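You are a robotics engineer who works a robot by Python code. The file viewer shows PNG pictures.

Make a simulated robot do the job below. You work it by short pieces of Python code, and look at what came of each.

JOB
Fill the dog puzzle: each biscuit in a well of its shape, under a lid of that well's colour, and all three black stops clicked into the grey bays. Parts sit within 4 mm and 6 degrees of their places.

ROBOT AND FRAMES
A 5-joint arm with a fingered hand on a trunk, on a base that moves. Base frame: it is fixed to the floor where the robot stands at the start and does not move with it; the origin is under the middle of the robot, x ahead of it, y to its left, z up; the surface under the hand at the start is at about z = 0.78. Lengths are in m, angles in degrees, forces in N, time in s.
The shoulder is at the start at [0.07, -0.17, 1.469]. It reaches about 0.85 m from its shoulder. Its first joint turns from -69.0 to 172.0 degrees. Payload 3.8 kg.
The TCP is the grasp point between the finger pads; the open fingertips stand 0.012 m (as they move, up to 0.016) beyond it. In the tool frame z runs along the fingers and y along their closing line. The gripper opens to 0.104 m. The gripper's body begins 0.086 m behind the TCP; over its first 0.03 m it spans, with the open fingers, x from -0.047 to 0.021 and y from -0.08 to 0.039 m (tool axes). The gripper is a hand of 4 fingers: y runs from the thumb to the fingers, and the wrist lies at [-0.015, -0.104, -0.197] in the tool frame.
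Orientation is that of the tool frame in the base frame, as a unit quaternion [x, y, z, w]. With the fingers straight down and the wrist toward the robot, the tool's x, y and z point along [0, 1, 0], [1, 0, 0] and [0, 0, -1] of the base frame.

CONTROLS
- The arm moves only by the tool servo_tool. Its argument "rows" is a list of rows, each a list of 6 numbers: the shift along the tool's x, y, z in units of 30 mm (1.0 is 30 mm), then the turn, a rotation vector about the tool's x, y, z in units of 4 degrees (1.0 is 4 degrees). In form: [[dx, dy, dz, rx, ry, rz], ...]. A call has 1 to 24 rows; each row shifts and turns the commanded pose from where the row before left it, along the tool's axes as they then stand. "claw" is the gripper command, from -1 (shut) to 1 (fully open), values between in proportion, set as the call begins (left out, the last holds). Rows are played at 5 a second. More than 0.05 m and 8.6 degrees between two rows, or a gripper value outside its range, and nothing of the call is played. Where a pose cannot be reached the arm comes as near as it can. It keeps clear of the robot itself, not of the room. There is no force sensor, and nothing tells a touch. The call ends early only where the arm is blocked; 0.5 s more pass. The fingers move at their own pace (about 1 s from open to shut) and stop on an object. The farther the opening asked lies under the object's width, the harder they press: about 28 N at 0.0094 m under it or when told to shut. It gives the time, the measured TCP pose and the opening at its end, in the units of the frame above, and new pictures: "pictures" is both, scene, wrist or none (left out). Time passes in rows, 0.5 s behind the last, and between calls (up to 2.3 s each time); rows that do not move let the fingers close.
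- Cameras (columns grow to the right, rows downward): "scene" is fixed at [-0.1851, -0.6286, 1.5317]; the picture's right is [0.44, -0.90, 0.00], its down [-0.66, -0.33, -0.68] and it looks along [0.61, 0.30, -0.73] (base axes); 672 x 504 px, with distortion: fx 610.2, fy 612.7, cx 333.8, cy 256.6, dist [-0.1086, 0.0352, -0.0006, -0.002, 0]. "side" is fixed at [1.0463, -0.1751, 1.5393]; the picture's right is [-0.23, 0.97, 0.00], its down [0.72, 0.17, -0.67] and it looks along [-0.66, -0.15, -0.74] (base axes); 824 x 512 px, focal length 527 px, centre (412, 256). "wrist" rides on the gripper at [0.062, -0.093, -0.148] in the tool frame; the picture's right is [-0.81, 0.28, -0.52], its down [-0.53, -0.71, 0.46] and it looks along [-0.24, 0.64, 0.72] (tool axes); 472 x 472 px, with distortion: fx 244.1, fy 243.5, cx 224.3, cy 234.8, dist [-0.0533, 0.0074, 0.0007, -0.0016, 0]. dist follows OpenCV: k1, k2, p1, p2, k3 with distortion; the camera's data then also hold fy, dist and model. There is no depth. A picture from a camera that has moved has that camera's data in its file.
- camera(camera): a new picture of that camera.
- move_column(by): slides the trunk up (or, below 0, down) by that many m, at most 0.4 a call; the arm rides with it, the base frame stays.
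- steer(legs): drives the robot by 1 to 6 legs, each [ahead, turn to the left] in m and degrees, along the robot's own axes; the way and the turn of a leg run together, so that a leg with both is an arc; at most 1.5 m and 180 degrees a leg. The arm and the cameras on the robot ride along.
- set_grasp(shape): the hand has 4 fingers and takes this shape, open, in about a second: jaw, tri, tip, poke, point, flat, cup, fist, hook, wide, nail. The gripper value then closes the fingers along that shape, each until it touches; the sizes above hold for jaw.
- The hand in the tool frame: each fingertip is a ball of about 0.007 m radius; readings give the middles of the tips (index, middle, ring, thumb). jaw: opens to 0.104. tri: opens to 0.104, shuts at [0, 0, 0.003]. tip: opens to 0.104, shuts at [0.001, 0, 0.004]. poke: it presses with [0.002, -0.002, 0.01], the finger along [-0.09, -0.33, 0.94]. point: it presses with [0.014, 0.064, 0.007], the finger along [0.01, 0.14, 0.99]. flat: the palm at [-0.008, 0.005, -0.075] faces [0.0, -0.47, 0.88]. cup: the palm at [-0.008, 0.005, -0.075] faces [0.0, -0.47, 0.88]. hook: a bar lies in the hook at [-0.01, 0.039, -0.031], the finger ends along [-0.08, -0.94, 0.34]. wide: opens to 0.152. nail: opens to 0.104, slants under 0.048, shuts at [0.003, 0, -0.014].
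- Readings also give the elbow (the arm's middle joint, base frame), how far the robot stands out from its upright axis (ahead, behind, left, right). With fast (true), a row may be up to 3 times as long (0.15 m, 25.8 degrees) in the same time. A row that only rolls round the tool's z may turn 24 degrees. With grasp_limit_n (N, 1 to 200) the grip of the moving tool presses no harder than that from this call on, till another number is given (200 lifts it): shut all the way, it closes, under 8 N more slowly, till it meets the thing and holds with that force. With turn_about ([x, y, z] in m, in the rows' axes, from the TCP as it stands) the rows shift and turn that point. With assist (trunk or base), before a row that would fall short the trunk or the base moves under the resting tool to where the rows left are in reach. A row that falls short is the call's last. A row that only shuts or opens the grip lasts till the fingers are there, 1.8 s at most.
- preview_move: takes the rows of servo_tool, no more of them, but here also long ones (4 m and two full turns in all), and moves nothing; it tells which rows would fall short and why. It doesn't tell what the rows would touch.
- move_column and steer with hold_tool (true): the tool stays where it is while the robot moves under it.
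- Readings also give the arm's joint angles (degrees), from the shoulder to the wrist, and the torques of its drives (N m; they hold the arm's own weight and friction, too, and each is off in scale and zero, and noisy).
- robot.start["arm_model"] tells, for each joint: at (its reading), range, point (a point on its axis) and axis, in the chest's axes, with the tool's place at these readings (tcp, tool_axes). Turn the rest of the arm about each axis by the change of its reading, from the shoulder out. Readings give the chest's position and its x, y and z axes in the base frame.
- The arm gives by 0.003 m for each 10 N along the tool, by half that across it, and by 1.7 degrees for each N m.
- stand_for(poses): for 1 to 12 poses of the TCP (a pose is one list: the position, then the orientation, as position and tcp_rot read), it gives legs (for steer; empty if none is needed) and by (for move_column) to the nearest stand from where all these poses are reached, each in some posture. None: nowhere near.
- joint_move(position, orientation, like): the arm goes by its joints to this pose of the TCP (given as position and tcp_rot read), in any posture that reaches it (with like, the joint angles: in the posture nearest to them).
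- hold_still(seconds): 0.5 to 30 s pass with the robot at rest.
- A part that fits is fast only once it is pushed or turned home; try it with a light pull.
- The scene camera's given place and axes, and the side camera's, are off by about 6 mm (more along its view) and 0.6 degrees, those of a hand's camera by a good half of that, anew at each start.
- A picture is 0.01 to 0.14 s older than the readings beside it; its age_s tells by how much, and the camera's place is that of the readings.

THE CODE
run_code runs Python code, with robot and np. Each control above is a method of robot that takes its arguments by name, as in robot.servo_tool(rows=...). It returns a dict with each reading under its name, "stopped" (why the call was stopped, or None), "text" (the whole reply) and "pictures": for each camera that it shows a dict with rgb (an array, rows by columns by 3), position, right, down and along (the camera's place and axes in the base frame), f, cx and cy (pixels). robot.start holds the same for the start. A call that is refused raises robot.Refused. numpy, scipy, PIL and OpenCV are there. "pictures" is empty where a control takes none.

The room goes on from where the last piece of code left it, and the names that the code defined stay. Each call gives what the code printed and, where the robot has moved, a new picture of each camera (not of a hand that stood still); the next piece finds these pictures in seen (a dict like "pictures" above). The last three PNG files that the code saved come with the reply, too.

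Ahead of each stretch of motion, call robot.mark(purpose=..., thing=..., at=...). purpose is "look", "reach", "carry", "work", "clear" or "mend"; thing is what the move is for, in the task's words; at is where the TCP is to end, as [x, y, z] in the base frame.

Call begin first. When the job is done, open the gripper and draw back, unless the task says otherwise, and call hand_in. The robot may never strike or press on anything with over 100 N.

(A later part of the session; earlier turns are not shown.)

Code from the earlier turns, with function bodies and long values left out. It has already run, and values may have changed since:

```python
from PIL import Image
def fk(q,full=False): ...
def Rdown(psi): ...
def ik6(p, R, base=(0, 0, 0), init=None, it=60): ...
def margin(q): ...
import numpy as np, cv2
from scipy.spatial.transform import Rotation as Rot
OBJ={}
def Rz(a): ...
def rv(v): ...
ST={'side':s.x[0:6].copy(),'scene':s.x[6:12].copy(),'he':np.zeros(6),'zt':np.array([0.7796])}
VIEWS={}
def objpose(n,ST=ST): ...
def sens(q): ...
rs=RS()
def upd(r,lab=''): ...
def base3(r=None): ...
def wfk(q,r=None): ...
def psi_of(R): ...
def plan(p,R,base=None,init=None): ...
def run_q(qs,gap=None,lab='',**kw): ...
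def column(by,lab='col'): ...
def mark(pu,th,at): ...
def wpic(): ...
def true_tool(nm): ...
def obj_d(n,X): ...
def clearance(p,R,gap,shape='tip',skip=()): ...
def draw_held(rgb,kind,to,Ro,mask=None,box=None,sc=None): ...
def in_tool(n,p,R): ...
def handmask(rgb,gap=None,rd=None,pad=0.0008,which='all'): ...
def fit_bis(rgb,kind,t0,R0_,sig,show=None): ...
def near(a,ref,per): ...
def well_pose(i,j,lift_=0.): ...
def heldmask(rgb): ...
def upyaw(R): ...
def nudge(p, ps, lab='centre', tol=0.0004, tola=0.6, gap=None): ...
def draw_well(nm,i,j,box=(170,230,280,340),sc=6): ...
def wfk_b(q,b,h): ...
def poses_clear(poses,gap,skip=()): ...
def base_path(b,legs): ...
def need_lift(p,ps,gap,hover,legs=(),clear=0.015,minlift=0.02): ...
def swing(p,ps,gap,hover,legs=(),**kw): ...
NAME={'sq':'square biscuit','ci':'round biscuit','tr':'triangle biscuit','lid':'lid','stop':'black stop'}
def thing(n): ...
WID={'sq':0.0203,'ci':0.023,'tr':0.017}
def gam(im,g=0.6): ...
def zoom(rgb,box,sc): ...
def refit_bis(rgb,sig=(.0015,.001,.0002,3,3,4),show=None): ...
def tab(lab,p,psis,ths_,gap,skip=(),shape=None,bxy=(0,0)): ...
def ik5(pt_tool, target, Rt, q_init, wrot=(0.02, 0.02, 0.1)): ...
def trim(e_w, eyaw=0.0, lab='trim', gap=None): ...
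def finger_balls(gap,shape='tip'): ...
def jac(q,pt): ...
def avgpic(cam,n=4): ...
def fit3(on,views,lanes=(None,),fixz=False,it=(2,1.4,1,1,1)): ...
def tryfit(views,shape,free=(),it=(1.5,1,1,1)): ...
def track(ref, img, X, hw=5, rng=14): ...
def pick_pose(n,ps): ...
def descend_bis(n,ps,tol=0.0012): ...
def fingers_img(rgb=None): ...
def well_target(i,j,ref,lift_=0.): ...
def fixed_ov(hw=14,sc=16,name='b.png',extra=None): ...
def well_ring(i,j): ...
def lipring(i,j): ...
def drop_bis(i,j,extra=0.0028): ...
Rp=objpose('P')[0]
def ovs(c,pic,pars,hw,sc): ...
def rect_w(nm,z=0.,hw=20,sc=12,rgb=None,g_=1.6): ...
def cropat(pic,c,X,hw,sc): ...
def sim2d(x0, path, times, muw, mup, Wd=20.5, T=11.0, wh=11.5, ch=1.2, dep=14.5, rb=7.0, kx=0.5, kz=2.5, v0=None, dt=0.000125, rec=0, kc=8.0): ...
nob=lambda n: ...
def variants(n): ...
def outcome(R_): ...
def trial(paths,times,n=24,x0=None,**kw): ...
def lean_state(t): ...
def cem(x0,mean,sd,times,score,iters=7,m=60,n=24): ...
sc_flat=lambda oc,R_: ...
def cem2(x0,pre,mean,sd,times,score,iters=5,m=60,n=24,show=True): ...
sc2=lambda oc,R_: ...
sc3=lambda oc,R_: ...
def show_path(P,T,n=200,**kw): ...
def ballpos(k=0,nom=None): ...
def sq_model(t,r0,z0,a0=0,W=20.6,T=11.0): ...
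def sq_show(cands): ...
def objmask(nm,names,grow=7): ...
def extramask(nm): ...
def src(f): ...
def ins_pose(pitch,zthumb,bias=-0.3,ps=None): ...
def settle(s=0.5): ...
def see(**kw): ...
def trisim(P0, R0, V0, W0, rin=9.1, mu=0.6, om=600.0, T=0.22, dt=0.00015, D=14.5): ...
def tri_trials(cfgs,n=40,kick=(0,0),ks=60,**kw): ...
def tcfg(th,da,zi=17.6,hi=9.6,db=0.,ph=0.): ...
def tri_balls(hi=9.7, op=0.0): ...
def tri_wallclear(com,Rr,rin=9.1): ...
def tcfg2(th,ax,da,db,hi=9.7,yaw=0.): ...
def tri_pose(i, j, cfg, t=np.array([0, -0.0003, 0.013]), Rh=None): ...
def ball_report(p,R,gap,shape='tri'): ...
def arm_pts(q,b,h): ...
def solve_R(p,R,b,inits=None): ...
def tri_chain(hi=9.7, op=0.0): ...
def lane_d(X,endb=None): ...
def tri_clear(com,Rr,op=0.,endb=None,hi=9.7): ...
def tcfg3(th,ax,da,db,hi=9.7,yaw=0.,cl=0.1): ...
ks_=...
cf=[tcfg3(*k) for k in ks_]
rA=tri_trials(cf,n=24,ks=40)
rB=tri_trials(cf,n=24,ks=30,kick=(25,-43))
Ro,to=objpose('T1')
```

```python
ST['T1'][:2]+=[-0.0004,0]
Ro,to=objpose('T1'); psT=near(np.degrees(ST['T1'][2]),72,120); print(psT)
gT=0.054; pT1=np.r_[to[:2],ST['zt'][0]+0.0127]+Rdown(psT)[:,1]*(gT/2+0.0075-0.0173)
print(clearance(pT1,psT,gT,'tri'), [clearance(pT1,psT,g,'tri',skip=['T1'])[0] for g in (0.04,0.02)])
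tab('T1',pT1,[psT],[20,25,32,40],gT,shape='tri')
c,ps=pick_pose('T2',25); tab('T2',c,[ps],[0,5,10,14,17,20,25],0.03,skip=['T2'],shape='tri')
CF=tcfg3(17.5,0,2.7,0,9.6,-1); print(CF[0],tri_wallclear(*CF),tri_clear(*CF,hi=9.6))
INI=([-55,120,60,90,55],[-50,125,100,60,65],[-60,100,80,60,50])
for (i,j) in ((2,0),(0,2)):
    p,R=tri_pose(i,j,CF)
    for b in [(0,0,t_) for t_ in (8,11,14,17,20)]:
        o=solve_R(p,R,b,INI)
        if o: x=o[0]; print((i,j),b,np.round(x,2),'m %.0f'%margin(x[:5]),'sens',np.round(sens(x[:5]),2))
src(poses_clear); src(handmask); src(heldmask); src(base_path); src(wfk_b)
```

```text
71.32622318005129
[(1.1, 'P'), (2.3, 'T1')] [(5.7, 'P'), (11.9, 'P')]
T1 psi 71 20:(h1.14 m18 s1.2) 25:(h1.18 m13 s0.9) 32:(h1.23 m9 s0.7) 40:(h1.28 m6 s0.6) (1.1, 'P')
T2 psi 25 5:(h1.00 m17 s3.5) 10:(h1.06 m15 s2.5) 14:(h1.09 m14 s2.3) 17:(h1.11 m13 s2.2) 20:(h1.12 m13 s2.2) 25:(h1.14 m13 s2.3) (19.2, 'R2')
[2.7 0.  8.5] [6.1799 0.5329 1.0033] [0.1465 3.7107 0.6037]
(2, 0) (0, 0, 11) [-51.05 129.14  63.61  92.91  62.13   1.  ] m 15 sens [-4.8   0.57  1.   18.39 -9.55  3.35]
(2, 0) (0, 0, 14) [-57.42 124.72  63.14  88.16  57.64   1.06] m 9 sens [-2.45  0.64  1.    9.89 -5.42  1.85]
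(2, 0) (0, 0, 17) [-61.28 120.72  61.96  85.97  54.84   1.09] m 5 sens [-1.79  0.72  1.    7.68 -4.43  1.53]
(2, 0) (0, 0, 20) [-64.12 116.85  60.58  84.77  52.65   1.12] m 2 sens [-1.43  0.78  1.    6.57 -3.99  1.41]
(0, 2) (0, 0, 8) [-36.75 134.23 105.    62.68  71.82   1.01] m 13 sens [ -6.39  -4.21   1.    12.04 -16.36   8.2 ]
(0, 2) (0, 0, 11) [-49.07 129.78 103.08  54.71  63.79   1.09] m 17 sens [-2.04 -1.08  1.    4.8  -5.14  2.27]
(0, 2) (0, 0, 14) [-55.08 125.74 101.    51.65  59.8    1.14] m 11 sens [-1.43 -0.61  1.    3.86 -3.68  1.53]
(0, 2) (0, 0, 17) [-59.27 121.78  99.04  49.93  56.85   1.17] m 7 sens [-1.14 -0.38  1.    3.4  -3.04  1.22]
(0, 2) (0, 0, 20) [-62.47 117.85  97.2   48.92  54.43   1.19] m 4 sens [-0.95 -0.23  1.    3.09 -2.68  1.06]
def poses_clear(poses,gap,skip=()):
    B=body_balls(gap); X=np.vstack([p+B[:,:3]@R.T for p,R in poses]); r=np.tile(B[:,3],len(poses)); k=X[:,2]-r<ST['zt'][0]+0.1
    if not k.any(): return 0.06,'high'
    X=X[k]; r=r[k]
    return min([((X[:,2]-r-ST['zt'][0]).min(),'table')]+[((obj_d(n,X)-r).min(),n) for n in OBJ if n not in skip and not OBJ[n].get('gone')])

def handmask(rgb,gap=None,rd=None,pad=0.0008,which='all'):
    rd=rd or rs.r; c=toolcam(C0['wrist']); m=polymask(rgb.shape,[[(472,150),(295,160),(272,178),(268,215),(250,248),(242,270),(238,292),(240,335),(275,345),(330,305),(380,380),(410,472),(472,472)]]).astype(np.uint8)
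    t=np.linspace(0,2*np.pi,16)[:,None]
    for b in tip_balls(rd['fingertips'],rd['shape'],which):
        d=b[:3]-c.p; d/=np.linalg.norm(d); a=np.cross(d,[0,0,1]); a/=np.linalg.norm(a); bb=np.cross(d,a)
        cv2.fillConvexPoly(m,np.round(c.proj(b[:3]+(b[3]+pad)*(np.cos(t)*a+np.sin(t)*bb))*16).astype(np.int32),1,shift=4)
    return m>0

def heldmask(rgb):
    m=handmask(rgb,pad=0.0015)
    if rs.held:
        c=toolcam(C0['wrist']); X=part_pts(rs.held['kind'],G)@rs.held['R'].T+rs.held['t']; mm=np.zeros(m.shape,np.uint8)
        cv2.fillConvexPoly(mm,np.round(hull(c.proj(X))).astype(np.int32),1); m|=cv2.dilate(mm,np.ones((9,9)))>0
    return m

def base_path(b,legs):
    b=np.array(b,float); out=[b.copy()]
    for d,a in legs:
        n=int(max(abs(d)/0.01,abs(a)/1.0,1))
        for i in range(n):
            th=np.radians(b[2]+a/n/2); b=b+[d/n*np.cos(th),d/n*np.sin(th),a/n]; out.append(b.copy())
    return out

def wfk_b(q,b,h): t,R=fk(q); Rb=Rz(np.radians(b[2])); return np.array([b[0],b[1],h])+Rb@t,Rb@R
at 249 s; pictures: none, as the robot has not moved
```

```python
mark('clear',NAME['ci'],wfk(rs.q)[0]+rs.dp+[0,0,0.03]); column(0.03)
mark('reach',thing('T1'),pT1); upd(robot.set_grasp(shape='tri'),'shape')
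swing(pT1,psT,gT,0.03,grasp_limit_n=200)
rgb=see(); print(rs.r['fingertips'],rs.r['finger_gap']); print(fit3('T1',[rs.view],fixz=True))
pT,RT=true_tool(rs.view); print(np.round(RT.T@(pT1-pT)*1000,1))
```

```text
[col] t 250 [ 0.503  -0.2848  0.8398] psi 62.3 err [ 4.7 -2.9 -0.3] h 1.322 gap 0.0269
[swing] t 253 [ 0.4718 -0.127   0.8852] psi 71.6 err [ 6.3 -2.2  0.5] h 1.322 gap 0.0523
[col] t 255 [ 0.4713 -0.1262  0.8235] psi 71.6 err [ 5.7 -1.4  0.8] h 1.260 gap 0.0523
  w122 G1:6 G3:6 B1:8 T1:8 P0:7 P1:7 P2:9 | true [ 0.4708 -0.1275  0.824 ] psi 71.58 -cmd [ 5.2 -2.6  1.3] [ 0.13 -0.13  0.25]
[[0.0091, 0.0343, 0.0037], [-0.0088, 0.0331, 0.0029], [-0.0242, -0.0062, -0.0553], [0.0004, -0.0349, 0.0032]] 0.0523
(array([-0.91, -0.21, -0.  ]), array([0.12, 0.1 , 0.  ]), 1)
[ 0.8 -0.  29.3]
at 255 s; pictures: scene, wrist, side
```

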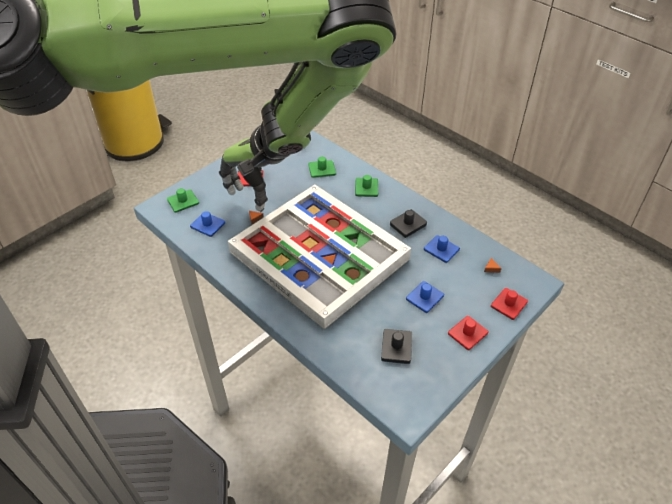

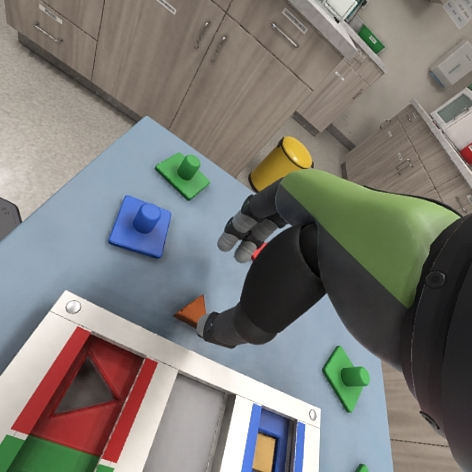

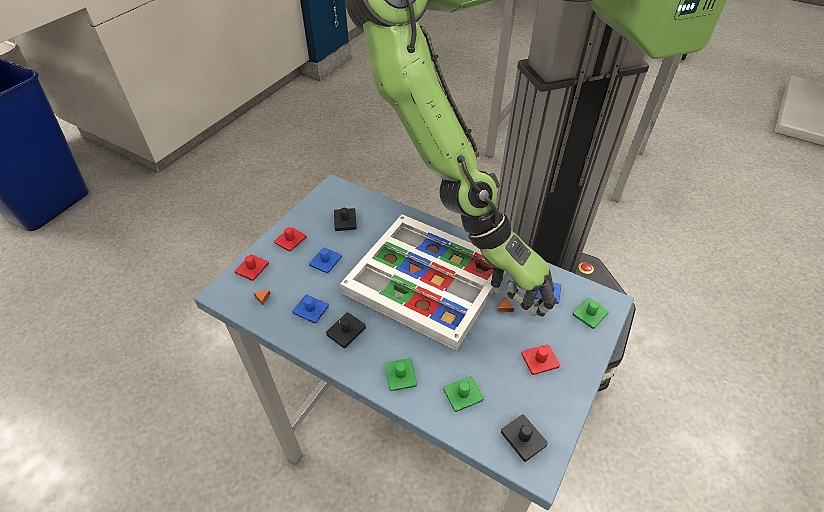

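```python
ST['T1'][:2]+=[-0.0004,-0.0001]; Ro,to=objpose('T1')
pT1=np.r_[to[:2],ST['zt'][0]+0.0127]+Rdown(psT)[:,1]*(gT/2+0.0075-0.0172)
column(nudge(pT1,psT,tol=0.0007)-0.0003)
rgb=see(); pT,RT=true_tool(rs.view); t0,R0h=in_tool('T1',pT,RT); print(np.round(t0*1000,1),RT[2],rs.r['fingertips'])
Image.fromarray(gam(draw_held(rgb,'tr',t0,R0h,box=(160,230,280,350),sc=6))).save('a.png')
```

```text
correction mm [-1.06  0.3 ] deg -0.25
[centre] t 256 [ 0.4693 -0.1262  0.823 ] psi 71.5 err [ 4.8 -1.7  0.5] h 1.260 gap 0.0523
[col] t 257 [ 0.4694 -0.1254  0.7936] psi 71.6 err [ 4.8 -0.9  0.1] h 1.231 gap 0.0523
  w123 G3:7 B1:8 T1:9 P0:8 P1:7 P2:8 | true [ 0.4703 -0.1268  0.7944] psi 71.52 -cmd [ 5.7 -2.3  0.9] [ 0.2  -0.07  0.44]
[  0.4 -17.8  12.4] [ 0.0013  0.0009 -1.    ] [[0.0091, 0.0343, 0.0037], [-0.0088, 0.0331, 0.0029], [-0.0242, -0.0062, -0.0553], [0.0004, -0.0349, 0.0032]]
at 257 s; pictures: scene, wrist, side, a.png
```

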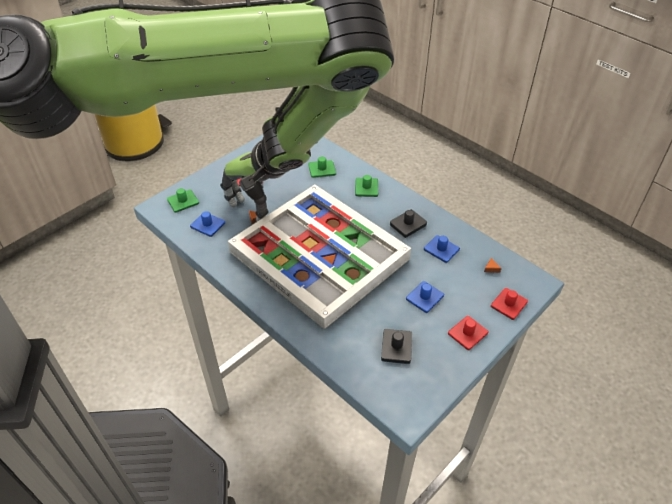

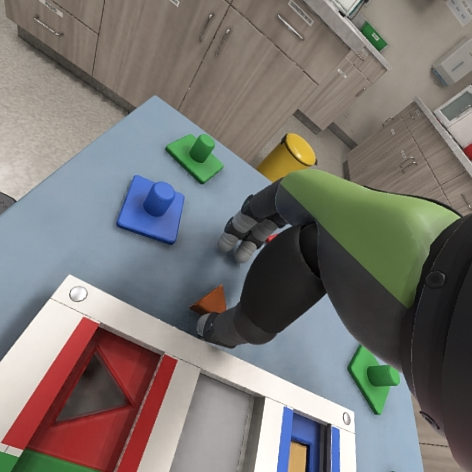

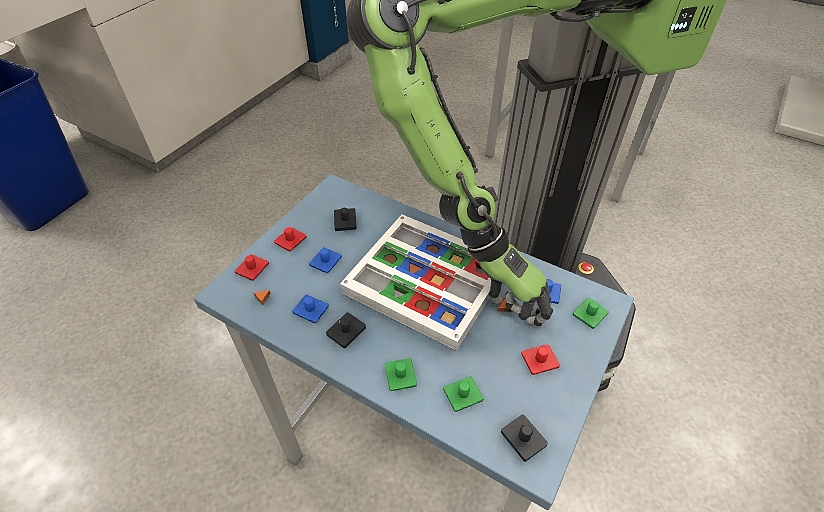

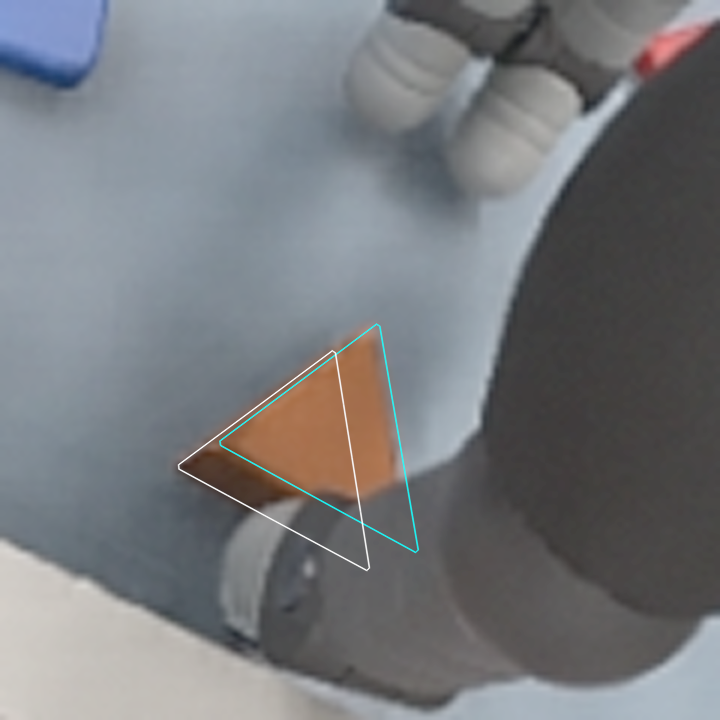

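```python
p_,R_=wfk(rs.q); q,r_=ik5(np.zeros(3),p_+[0,0,0.0005],R_,rs.q)
run_q([rs.q.copy(),q]+[q]*6,gap=WID['tr']-0.0045,lab='grip',grasp_limit_n=2)
print(rs.r['fingertips'])
```

```text
[grip] t 259 [ 0.4694 -0.1259  0.7937] psi 71.6 err [ 4.8 -1.4 -0.3] h 1.231 gap 0.0146
[[0.0094, 0.013, 0.0048], [-0.0091, 0.0124, 0.0038], [-0.0249, -0.0074, -0.058], [-0.0006, -0.015, 0.003]]
at 259 s; pictures: scene, wrist, side
```

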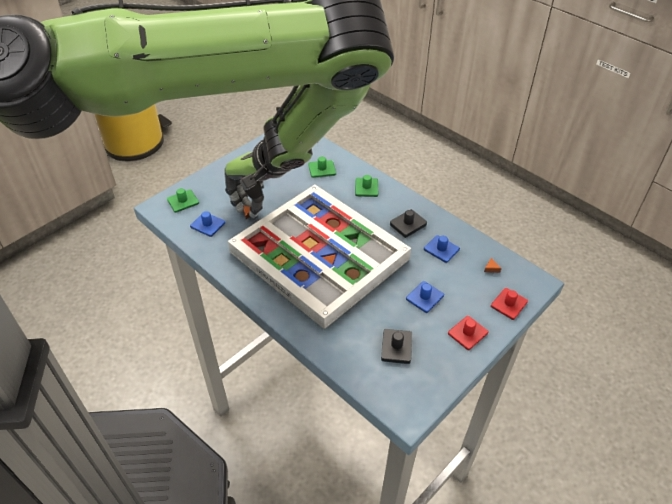

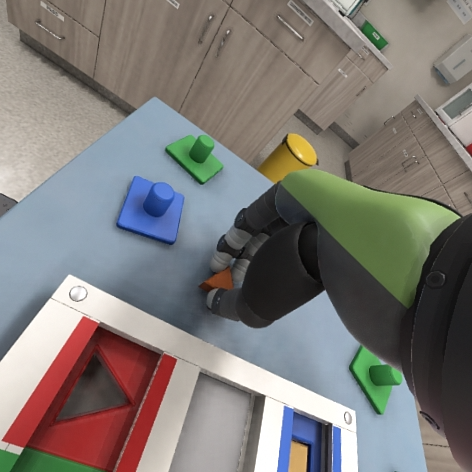

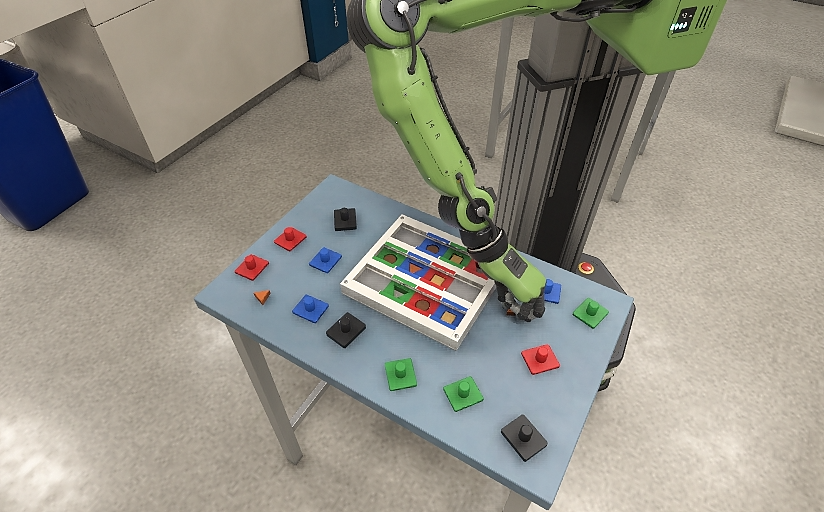

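```python
rs.held=dict(kind='tr',t=np.array([0,0,0.013]),R=R0h,n='T1'); OBJ['T1']['gone']=True
settle(); rgb=see(); pT,RT=true_tool(rs.view); zt=ST['zt'][0]; print(rs.r['fingertips'],rs.r['finger_gap'],RT[2])
c0=pT.copy(); c0[2]=zt; t0=RT.T@(c0-pT); R0h=RT.T@Rz(np.radians(psi_of(RT)))
t1,R1=fit_bis(rgb,'tr',t0,R0h,(.002,.002,.0001,.3,.3,10),'a.png'); print(upyaw(RT@R1)-psi_of(RT))
```

```text
w124 G3:7 B1:7 P0:7 P1:7 P2:8 | true [ 0.47   -0.1273  0.7945] psi 71.46 -cmd [ 5.5 -2.8  0.6] [0.2  0.12 0.36]
[[0.0094, 0.013, 0.0048], [-0.0091, 0.0124, 0.0042], [-0.0254, -0.0069, -0.0587], [-0.0006, -0.015, 0.003]] 0.0141 [ 0.0174 -0.0015 -0.9998]
held tr t mm [ 0.09 -0.27 12.58] change [ 0.3  -0.27  0.02] [0.11 0.03 1.67] sd [0.23 0.27 0.1 ] [0.29 0.3  0.59] rms 6.2
-1.663561059169382
at 259 s; pictures: scene, wrist, side, a.png
```

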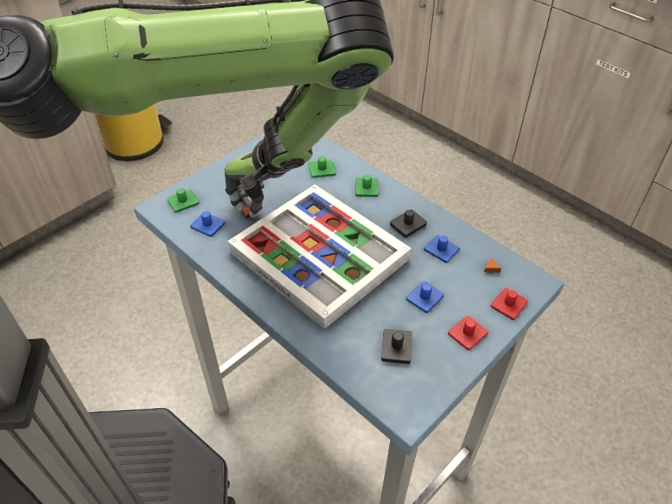

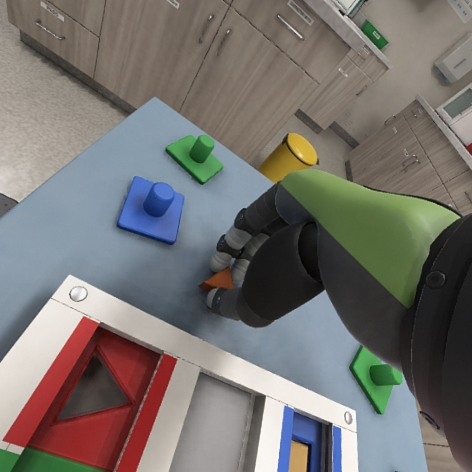

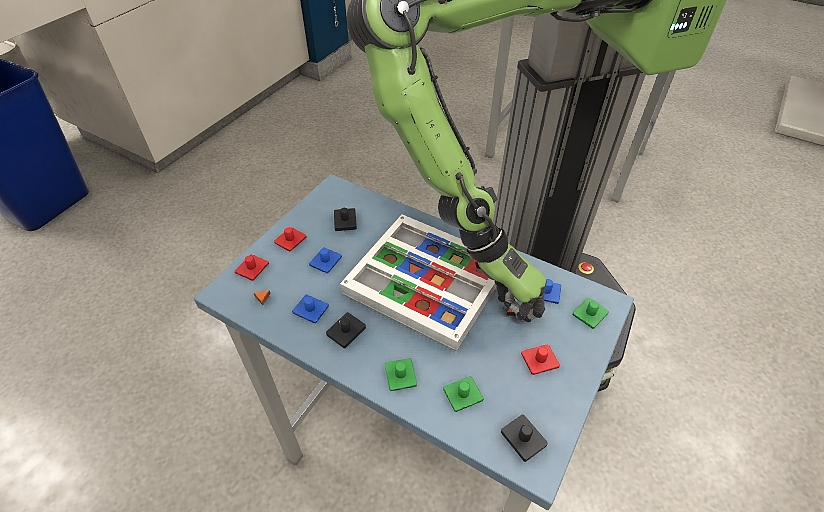

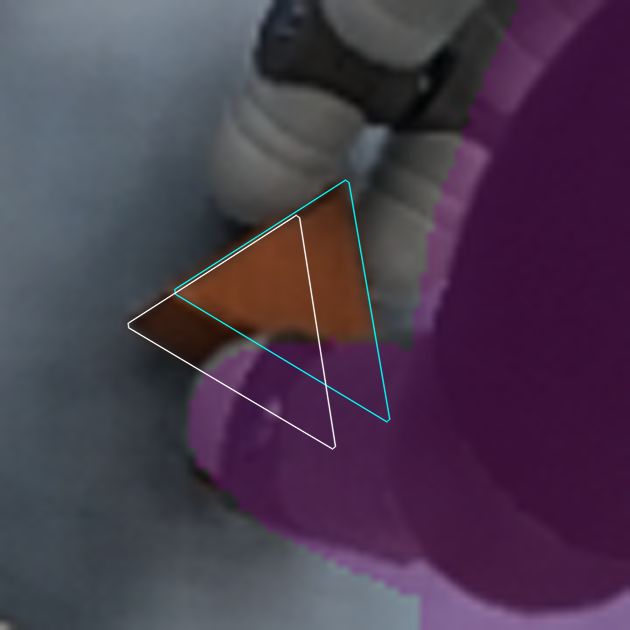

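```python
rs.held['t'],rs.held['R']=t1,R1
_plan0=plan
def plan(p,R,base=None,init=None):
    base=base3() if base is None else np.array(base,float)
    if np.isscalar(R): R=Rdown(R)
    if init is None and R[2,2]>-0.995:
        o=[x for x in solve_R(p,R,base,INI) if margin(x[:5])>1]; assert o,'no ik'; x=max(o,key=lambda x:x[5]); return x[:5],x[5]
    return _plan0(p,R,base,init)
def tri_target(i,j,hi):
    cf=tcfg3(17.5,0,2.7,0,hi,-0.7); p,R=tri_pose(i,j,cf,rs.held['t'],rs.held['R']); return cf,p,R
cf,p,R=tri_target(0,2,9.0); print(cf[0],tri_wallclear(*cf),tri_clear(*cf,0,25.15,9.0))
legs=[(0,-17)]
dh=need_lift(p,R,None,0.03,legs,minlift=0.04); print(dh,plan(p,R,base_path(base3(),legs)[-1]))
mark('carry',NAME['tr'],p); column(dh)
rs.rgb_l=wpic()['rgb']; t2,R2=refit_bis(rs.rgb_l,sig=(.0015,.001,.0002,1,1,4),show='a.png')
assert np.linalg.norm(t2-t1)<0.0012
swing(p,R,None,0.025,legs)
rgb=see()
```

```text
[2.7 0.  9.2] [6.8345 0.7244 1.0537] [0.1551 1.4447 0.7522]
0.05499999999999999 (array([-56.1148, 125.879 ,  98.9523,  54.4236,  58.669 ]), np.float64(1.136691775180736))
[col] t 261 [ 0.4686 -0.1269  0.8497] psi 71.6 err [ 4.1 -2.4  0.7] h 1.286 gap 0.0141
held tr t mm [ 0.02  0.02 12.62] change [-0.12  0.29  0.04] [-0.02  0.32  0.39] sd [0.25 0.3  0.2 ] [0.9  0.88 0.73] rms 9.4
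[steer] t 262 [ 0.4125 -0.2575  0.8492] psi 54.3 err [ 3.5 -4.1  0.2] h 1.286 gap 0.0141
base [-0.0014  0.0034 14.9048] [-0.0014, 0.0034, 14.8]
[swing] t 265 [ 0.4002 -0.1996  0.9574] psi 101.8 err [ 2.2 -4.1  0.8] h 1.286 gap 0.0141
[col] t 267 [ 0.4021 -0.1996  0.8399] psi 101.8 err [ 4.1 -4.2  1.3] h 1.168 gap 0.0141
  w125 P0:6 P1:7 P2:7 | true [ 0.4018 -0.1998  0.8404] psi 101.66 -cmd [ 3.8 -4.4  1.8] [ 0.21 -0.18 -0.32]
at 267 s; pictures: scene, wrist, side, a.png
```

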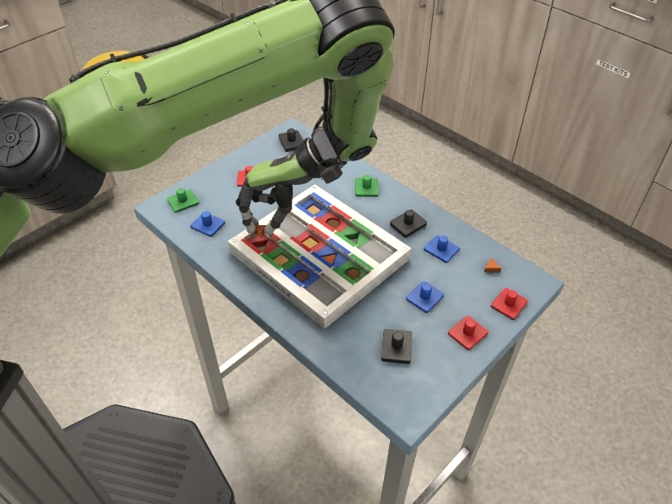

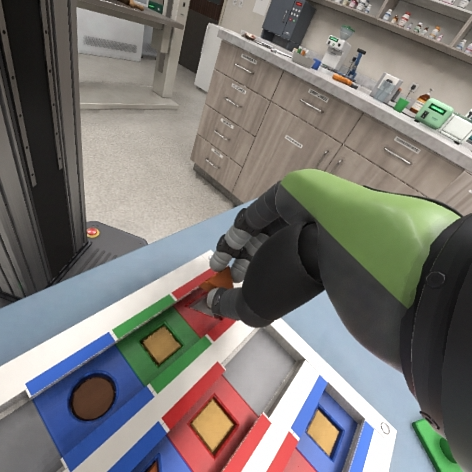

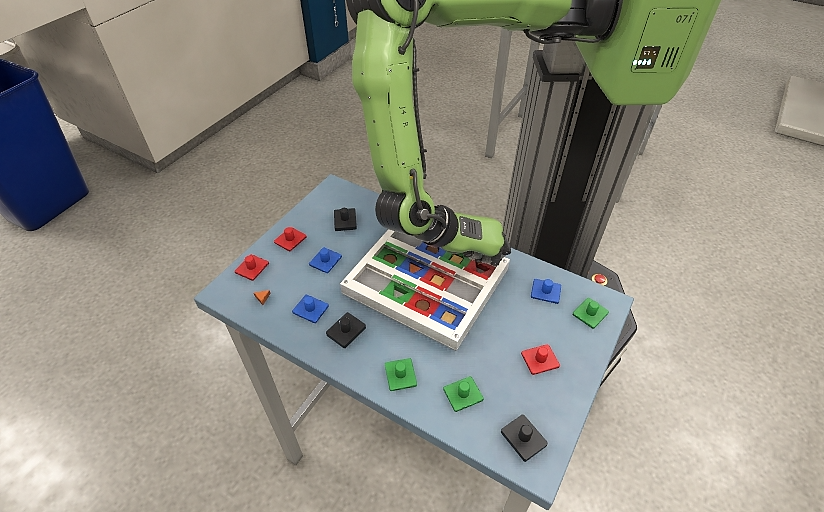

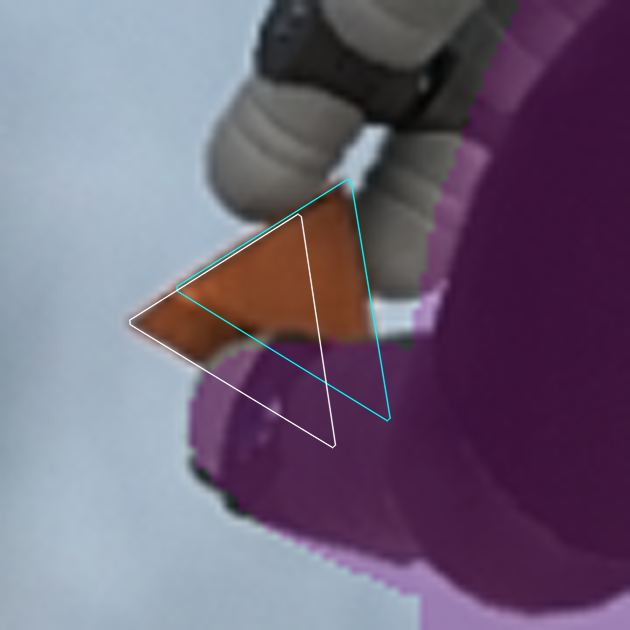

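```python
rs.held['t']=(t1+t2)/2; rs.held['R']=R1
def tri_now(i,j,hi,endb=None):
    pT,RT=true_tool(rs.view); h=rs.held; com=Rp.T@(pT+RT@(h['t']+h['R']@[0,0,0.0055])-well_pose(i,j))*1000; Rr=Rp.T@RT@h['R']@Rz(np.radians(-120))
    print('com',np.round(com,2),'rot',np.round(np.degrees(Rot.from_matrix(Rr).as_rotvec()),1),'walls',np.round(tri_wallclear(com,Rr),1),'fingers',np.round(tri_clear(com,Rr,0,endb,hi),1)); return com,Rr
cf,p,R=tri_target(0,2,9.0); tri_now(0,2,9.0,25.15)
b=(170,235,270,335)
def showheld(i,j,name='a.png'):
    rgb=VIEWS[rs.view]['cam'].rgb
    Image.fromarray(gam(np.hstack([zoom(rgb,b,6),draw_well(rs.view,i,j,box=b,sc=6)]),0.75)).save(name)
showheld(0,2); print(np.round(Rp.T@(true_tool(rs.view)[0]-p)*1000,2), rs.r['fingertips'])
```

```text
com [ 2.54 -1.68 34.35] rot [ 0.2 17.4 -0.9] walls [30.6 24.4 24.5] fingers [24.5 21.8 20.3]
[-0.17 -1.72 25.16] [[0.0094, 0.013, 0.0048], [-0.0091, 0.0124, 0.0042], [-0.0254, -0.0069, -0.0587], [0.0001, -0.0141, 0.0034]]
at 267 s; pictures: a.png
```

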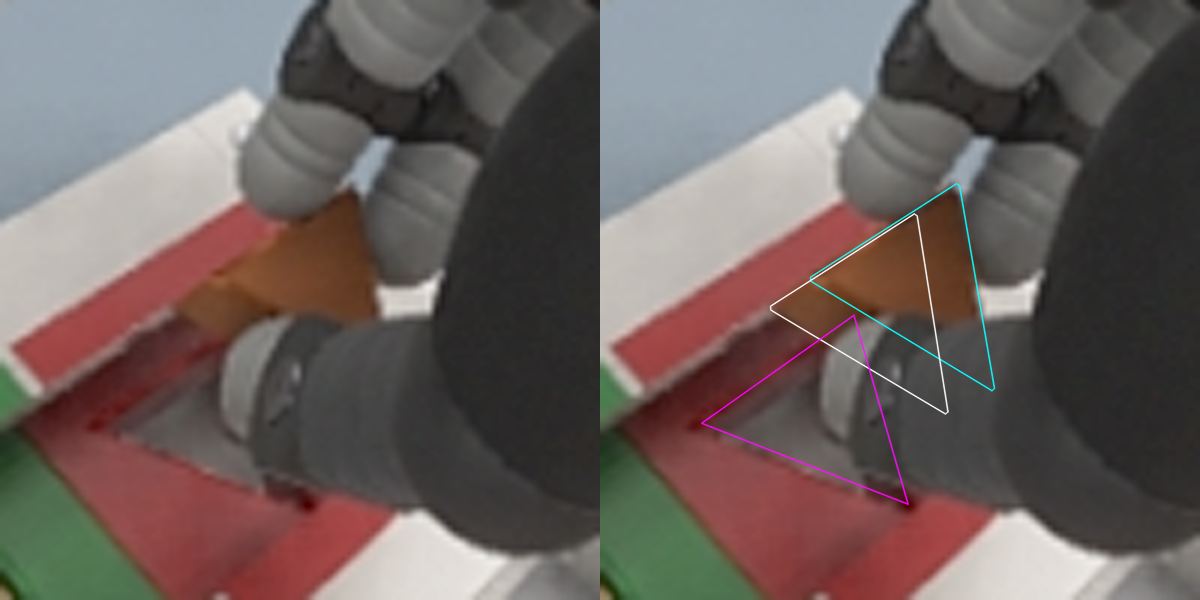

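```python
column(nudge(p,R)+0.0012)
rgb=see(); tri_now(0,2,9.0,25.15); showheld(0,2); print(np.round(Rp.T@(true_tool(rs.view)[0]-p)*1000,2), rs.r['fingertips'],rs.r['position'])
```

```text
correction mm [0.69 1.59] deg 0.23
[centre] t 268 [ 0.4009 -0.1976  0.8427] psi 102.3 err [ 2.2 -3.7  1.6] h 1.168 gap 0.0141
[col] t 269 [ 0.4024 -0.1979  0.8164] psi 102.2 err [ 3.7 -4.   1.3] h 1.142 gap 0.0141
  w126 P0:7 P1:8 P2:7 | true [ 0.4022 -0.1979  0.816 ] psi 102.20 -cmd [ 3.5 -4.   1. ] [ 0.41 -0.46 -0.06]
com [2.38 0.25 9.98] rot [ 0.1 17.3 -0.4] walls [7.4 1.3 1. ] fingers [0.7 1.7 1.5]
[-0.35  0.23  0.79] [[0.0094, 0.013, 0.0048], [-0.0091, 0.0124, 0.0042], [-0.0254, -0.0069, -0.0587], [0.0001, -0.0141, 0.0034]] [0.4023, -0.1981, 0.8159]
at 269 s; pictures: scene, wrist, side, a.png
```

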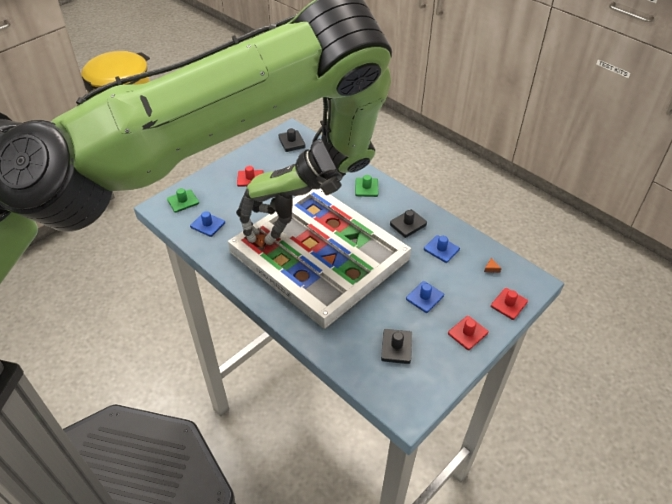

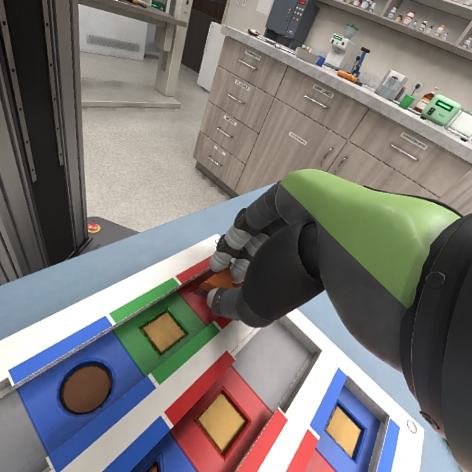

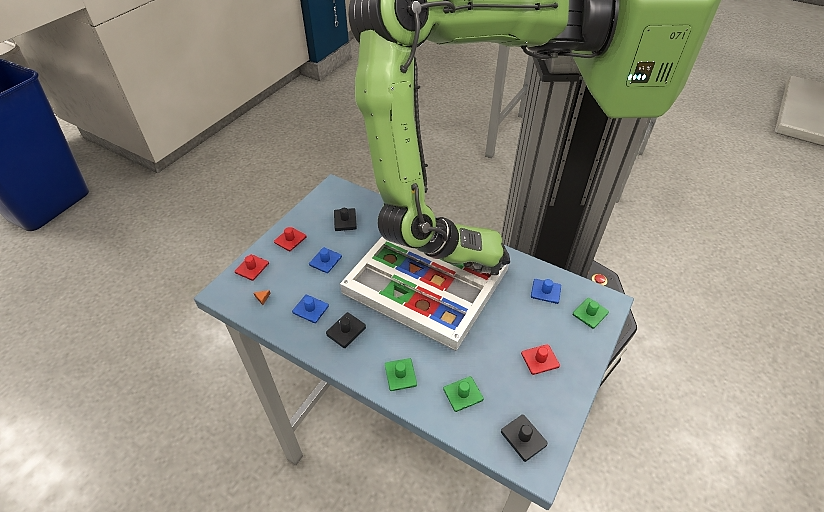

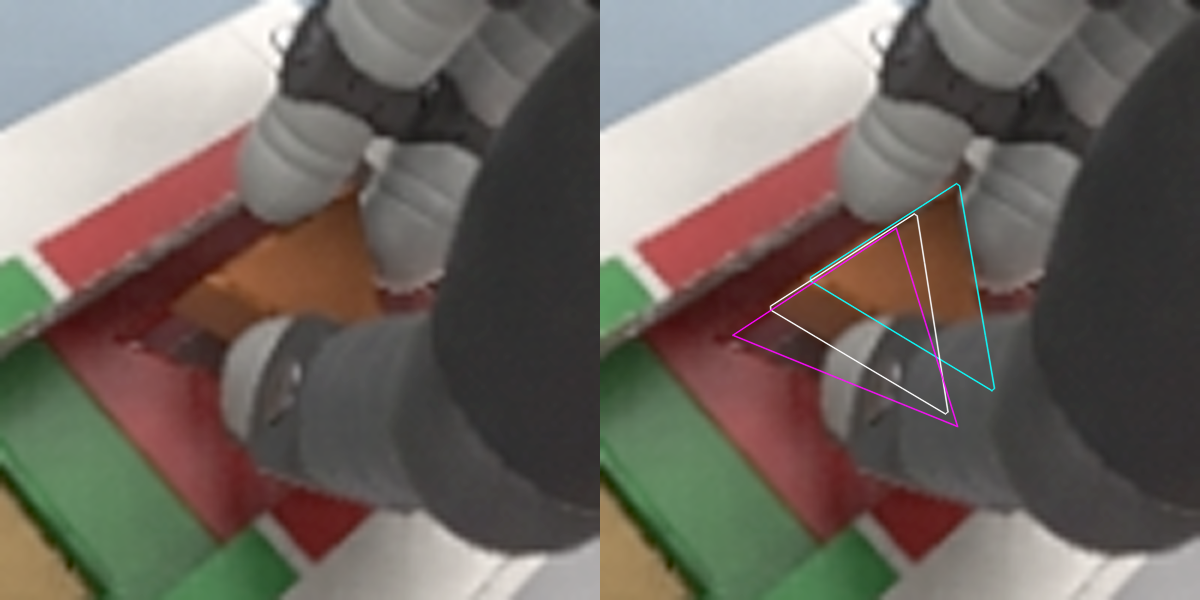

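```python
rgb0=VIEWS[rs.view]['cam'].rgb
trim(Rp@np.array([-0.00035,0.00025,0.0012]))
rgb=see(); tri_now(0,2,9.0,25.15); print(rs.r['fingertips'],rs.r['position'],rs.r['joint torques'])
Image.fromarray(gam(np.hstack([zoom(rgb0,b,6),zoom(rgb,b,6)]),0.75)).save('a.png'); showheld(0,2,'b.png')
```

```text
trim [ 0.26 -0.35 -1.2 ] -0.0 lean [ 0.16 -0.15  0.  ]
[trim] t 270 [ 0.4016 -0.1986  0.8156] psi 102.3 err [ 2.6 -4.4  1.7] h 1.142 gap 0.014
  w127 P0:7 P1:8 P2:7 | true [ 0.4022 -0.198   0.8157] psi 102.18 -cmd [ 3.3 -3.8  1.8] [ 0.51 -0.24 -0.09]
com [2.38 0.13 9.63] rot [ 0.1 17.3 -0.4] walls [7.1 1.1 1.1] fingers [0.4 1.6 1.2]
[[0.0091, 0.0115, 0.0036], [-0.0084, 0.0124, 0.0028], [-0.0254, -0.0069, -0.0587], [0.0001, -0.0157, 0.0029]] [0.4016, -0.1986, 0.8156] [11.77, 4.19, 0.68, -0.64, 0.06, 0.57, 0.0]
at 270 s; pictures: scene, wrist, side, a.png, b.png
```

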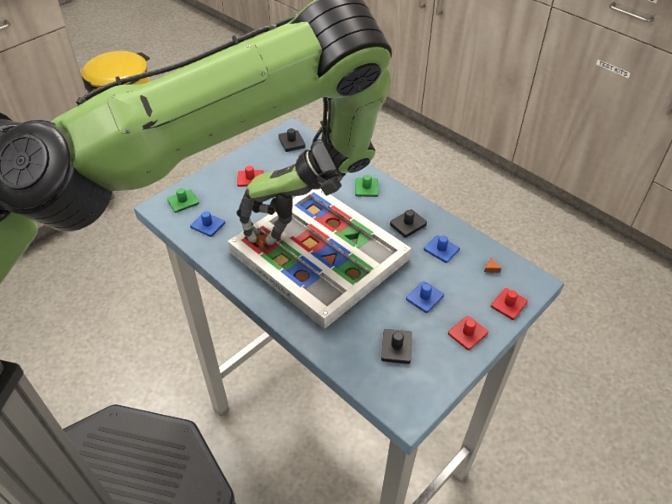

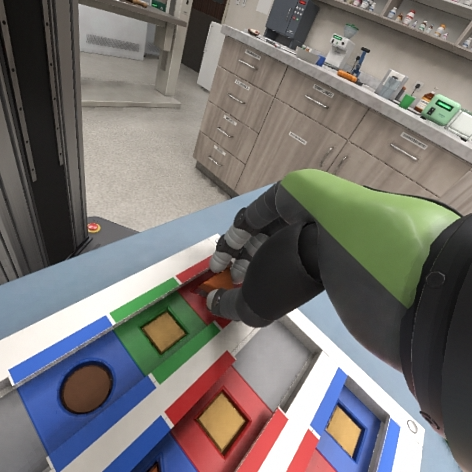

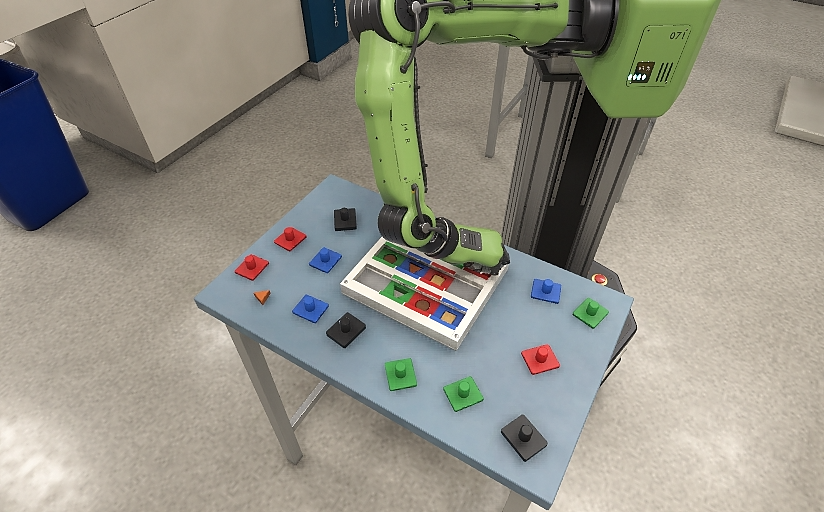

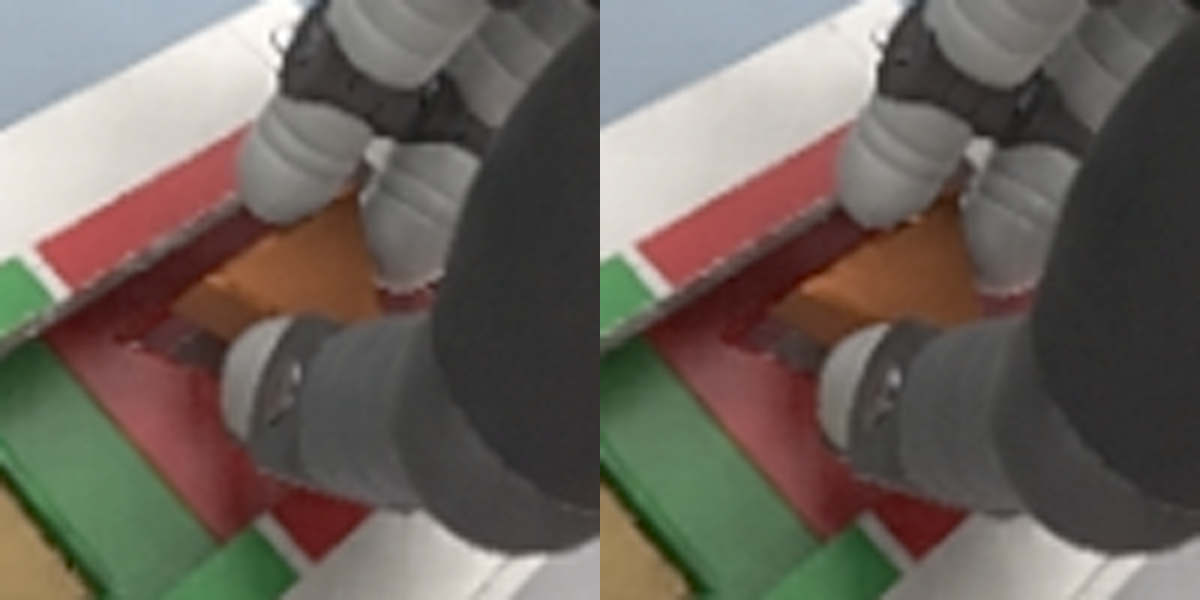

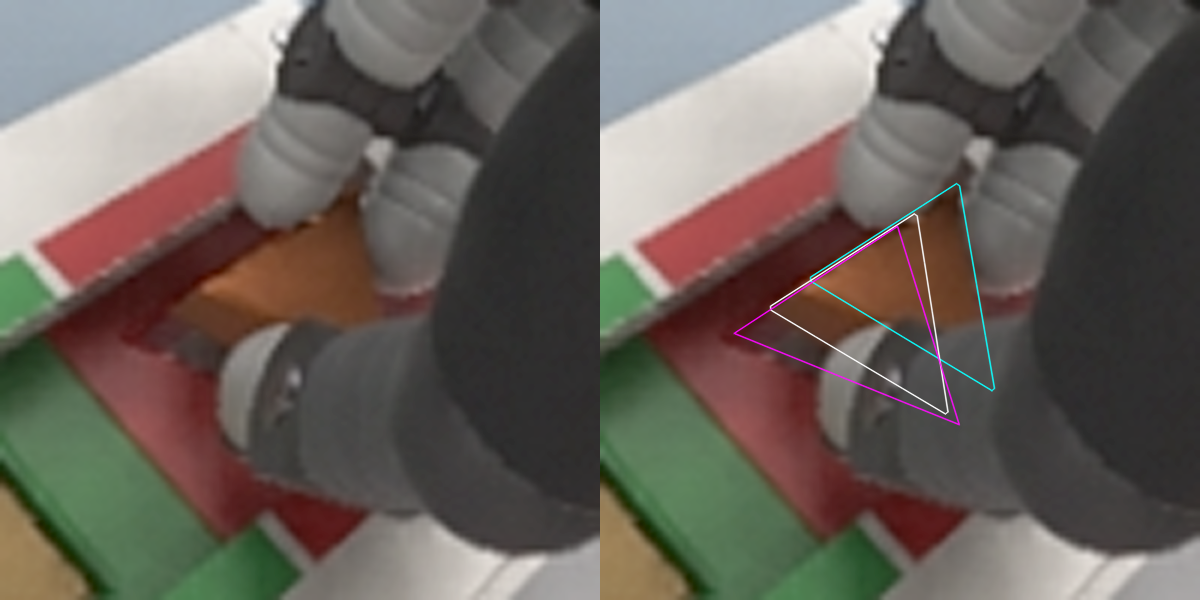

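```python
rgbA=avgpic('wrist'); bb=(190,250,250,310)
h0=dict(rs.held)
Image.fromarray(gam(np.hstack([zoom(rgb0,bb,12),zoom(rgbA,bb,12)]),0.7)).save('a.png')
ta,Ra=fit_bis(rgb0,'tr',h0['t'],h0['R'],(.0015,.0015,.0005,3,3,4))
tb,Rb_=fit_bis(rgbA,'tr',h0['t']+[0,-0.001,0],h0['R'],(.0015,.0015,.0005,3,3,4))
Image.fromarray(gam(np.hstack([draw_held(rgb0,'tr',ta,Ra,box=bb,sc=12),draw_held(rgbA,'tr',tb,Rb_,box=bb,sc=12)]),0.7)).save('b.png')
```

```text
held tr t mm [-0.44 -0.44 12.61] change [-0.19  0.18  0.04] [ 3.28 -2.07  0.  ] sd [0.32 0.43 0.48] [1.4  1.68 0.8 ] rms 6.6
held tr t mm [-0.63 -1.01 12.61] change [-0.19  0.28  0.05] [ 1.09 -3.31  0.31] sd [0.31 0.41 0.48] [1.23 1.59 0.73] rms 5.4
at 270 s; pictures: a.png, b.png
```

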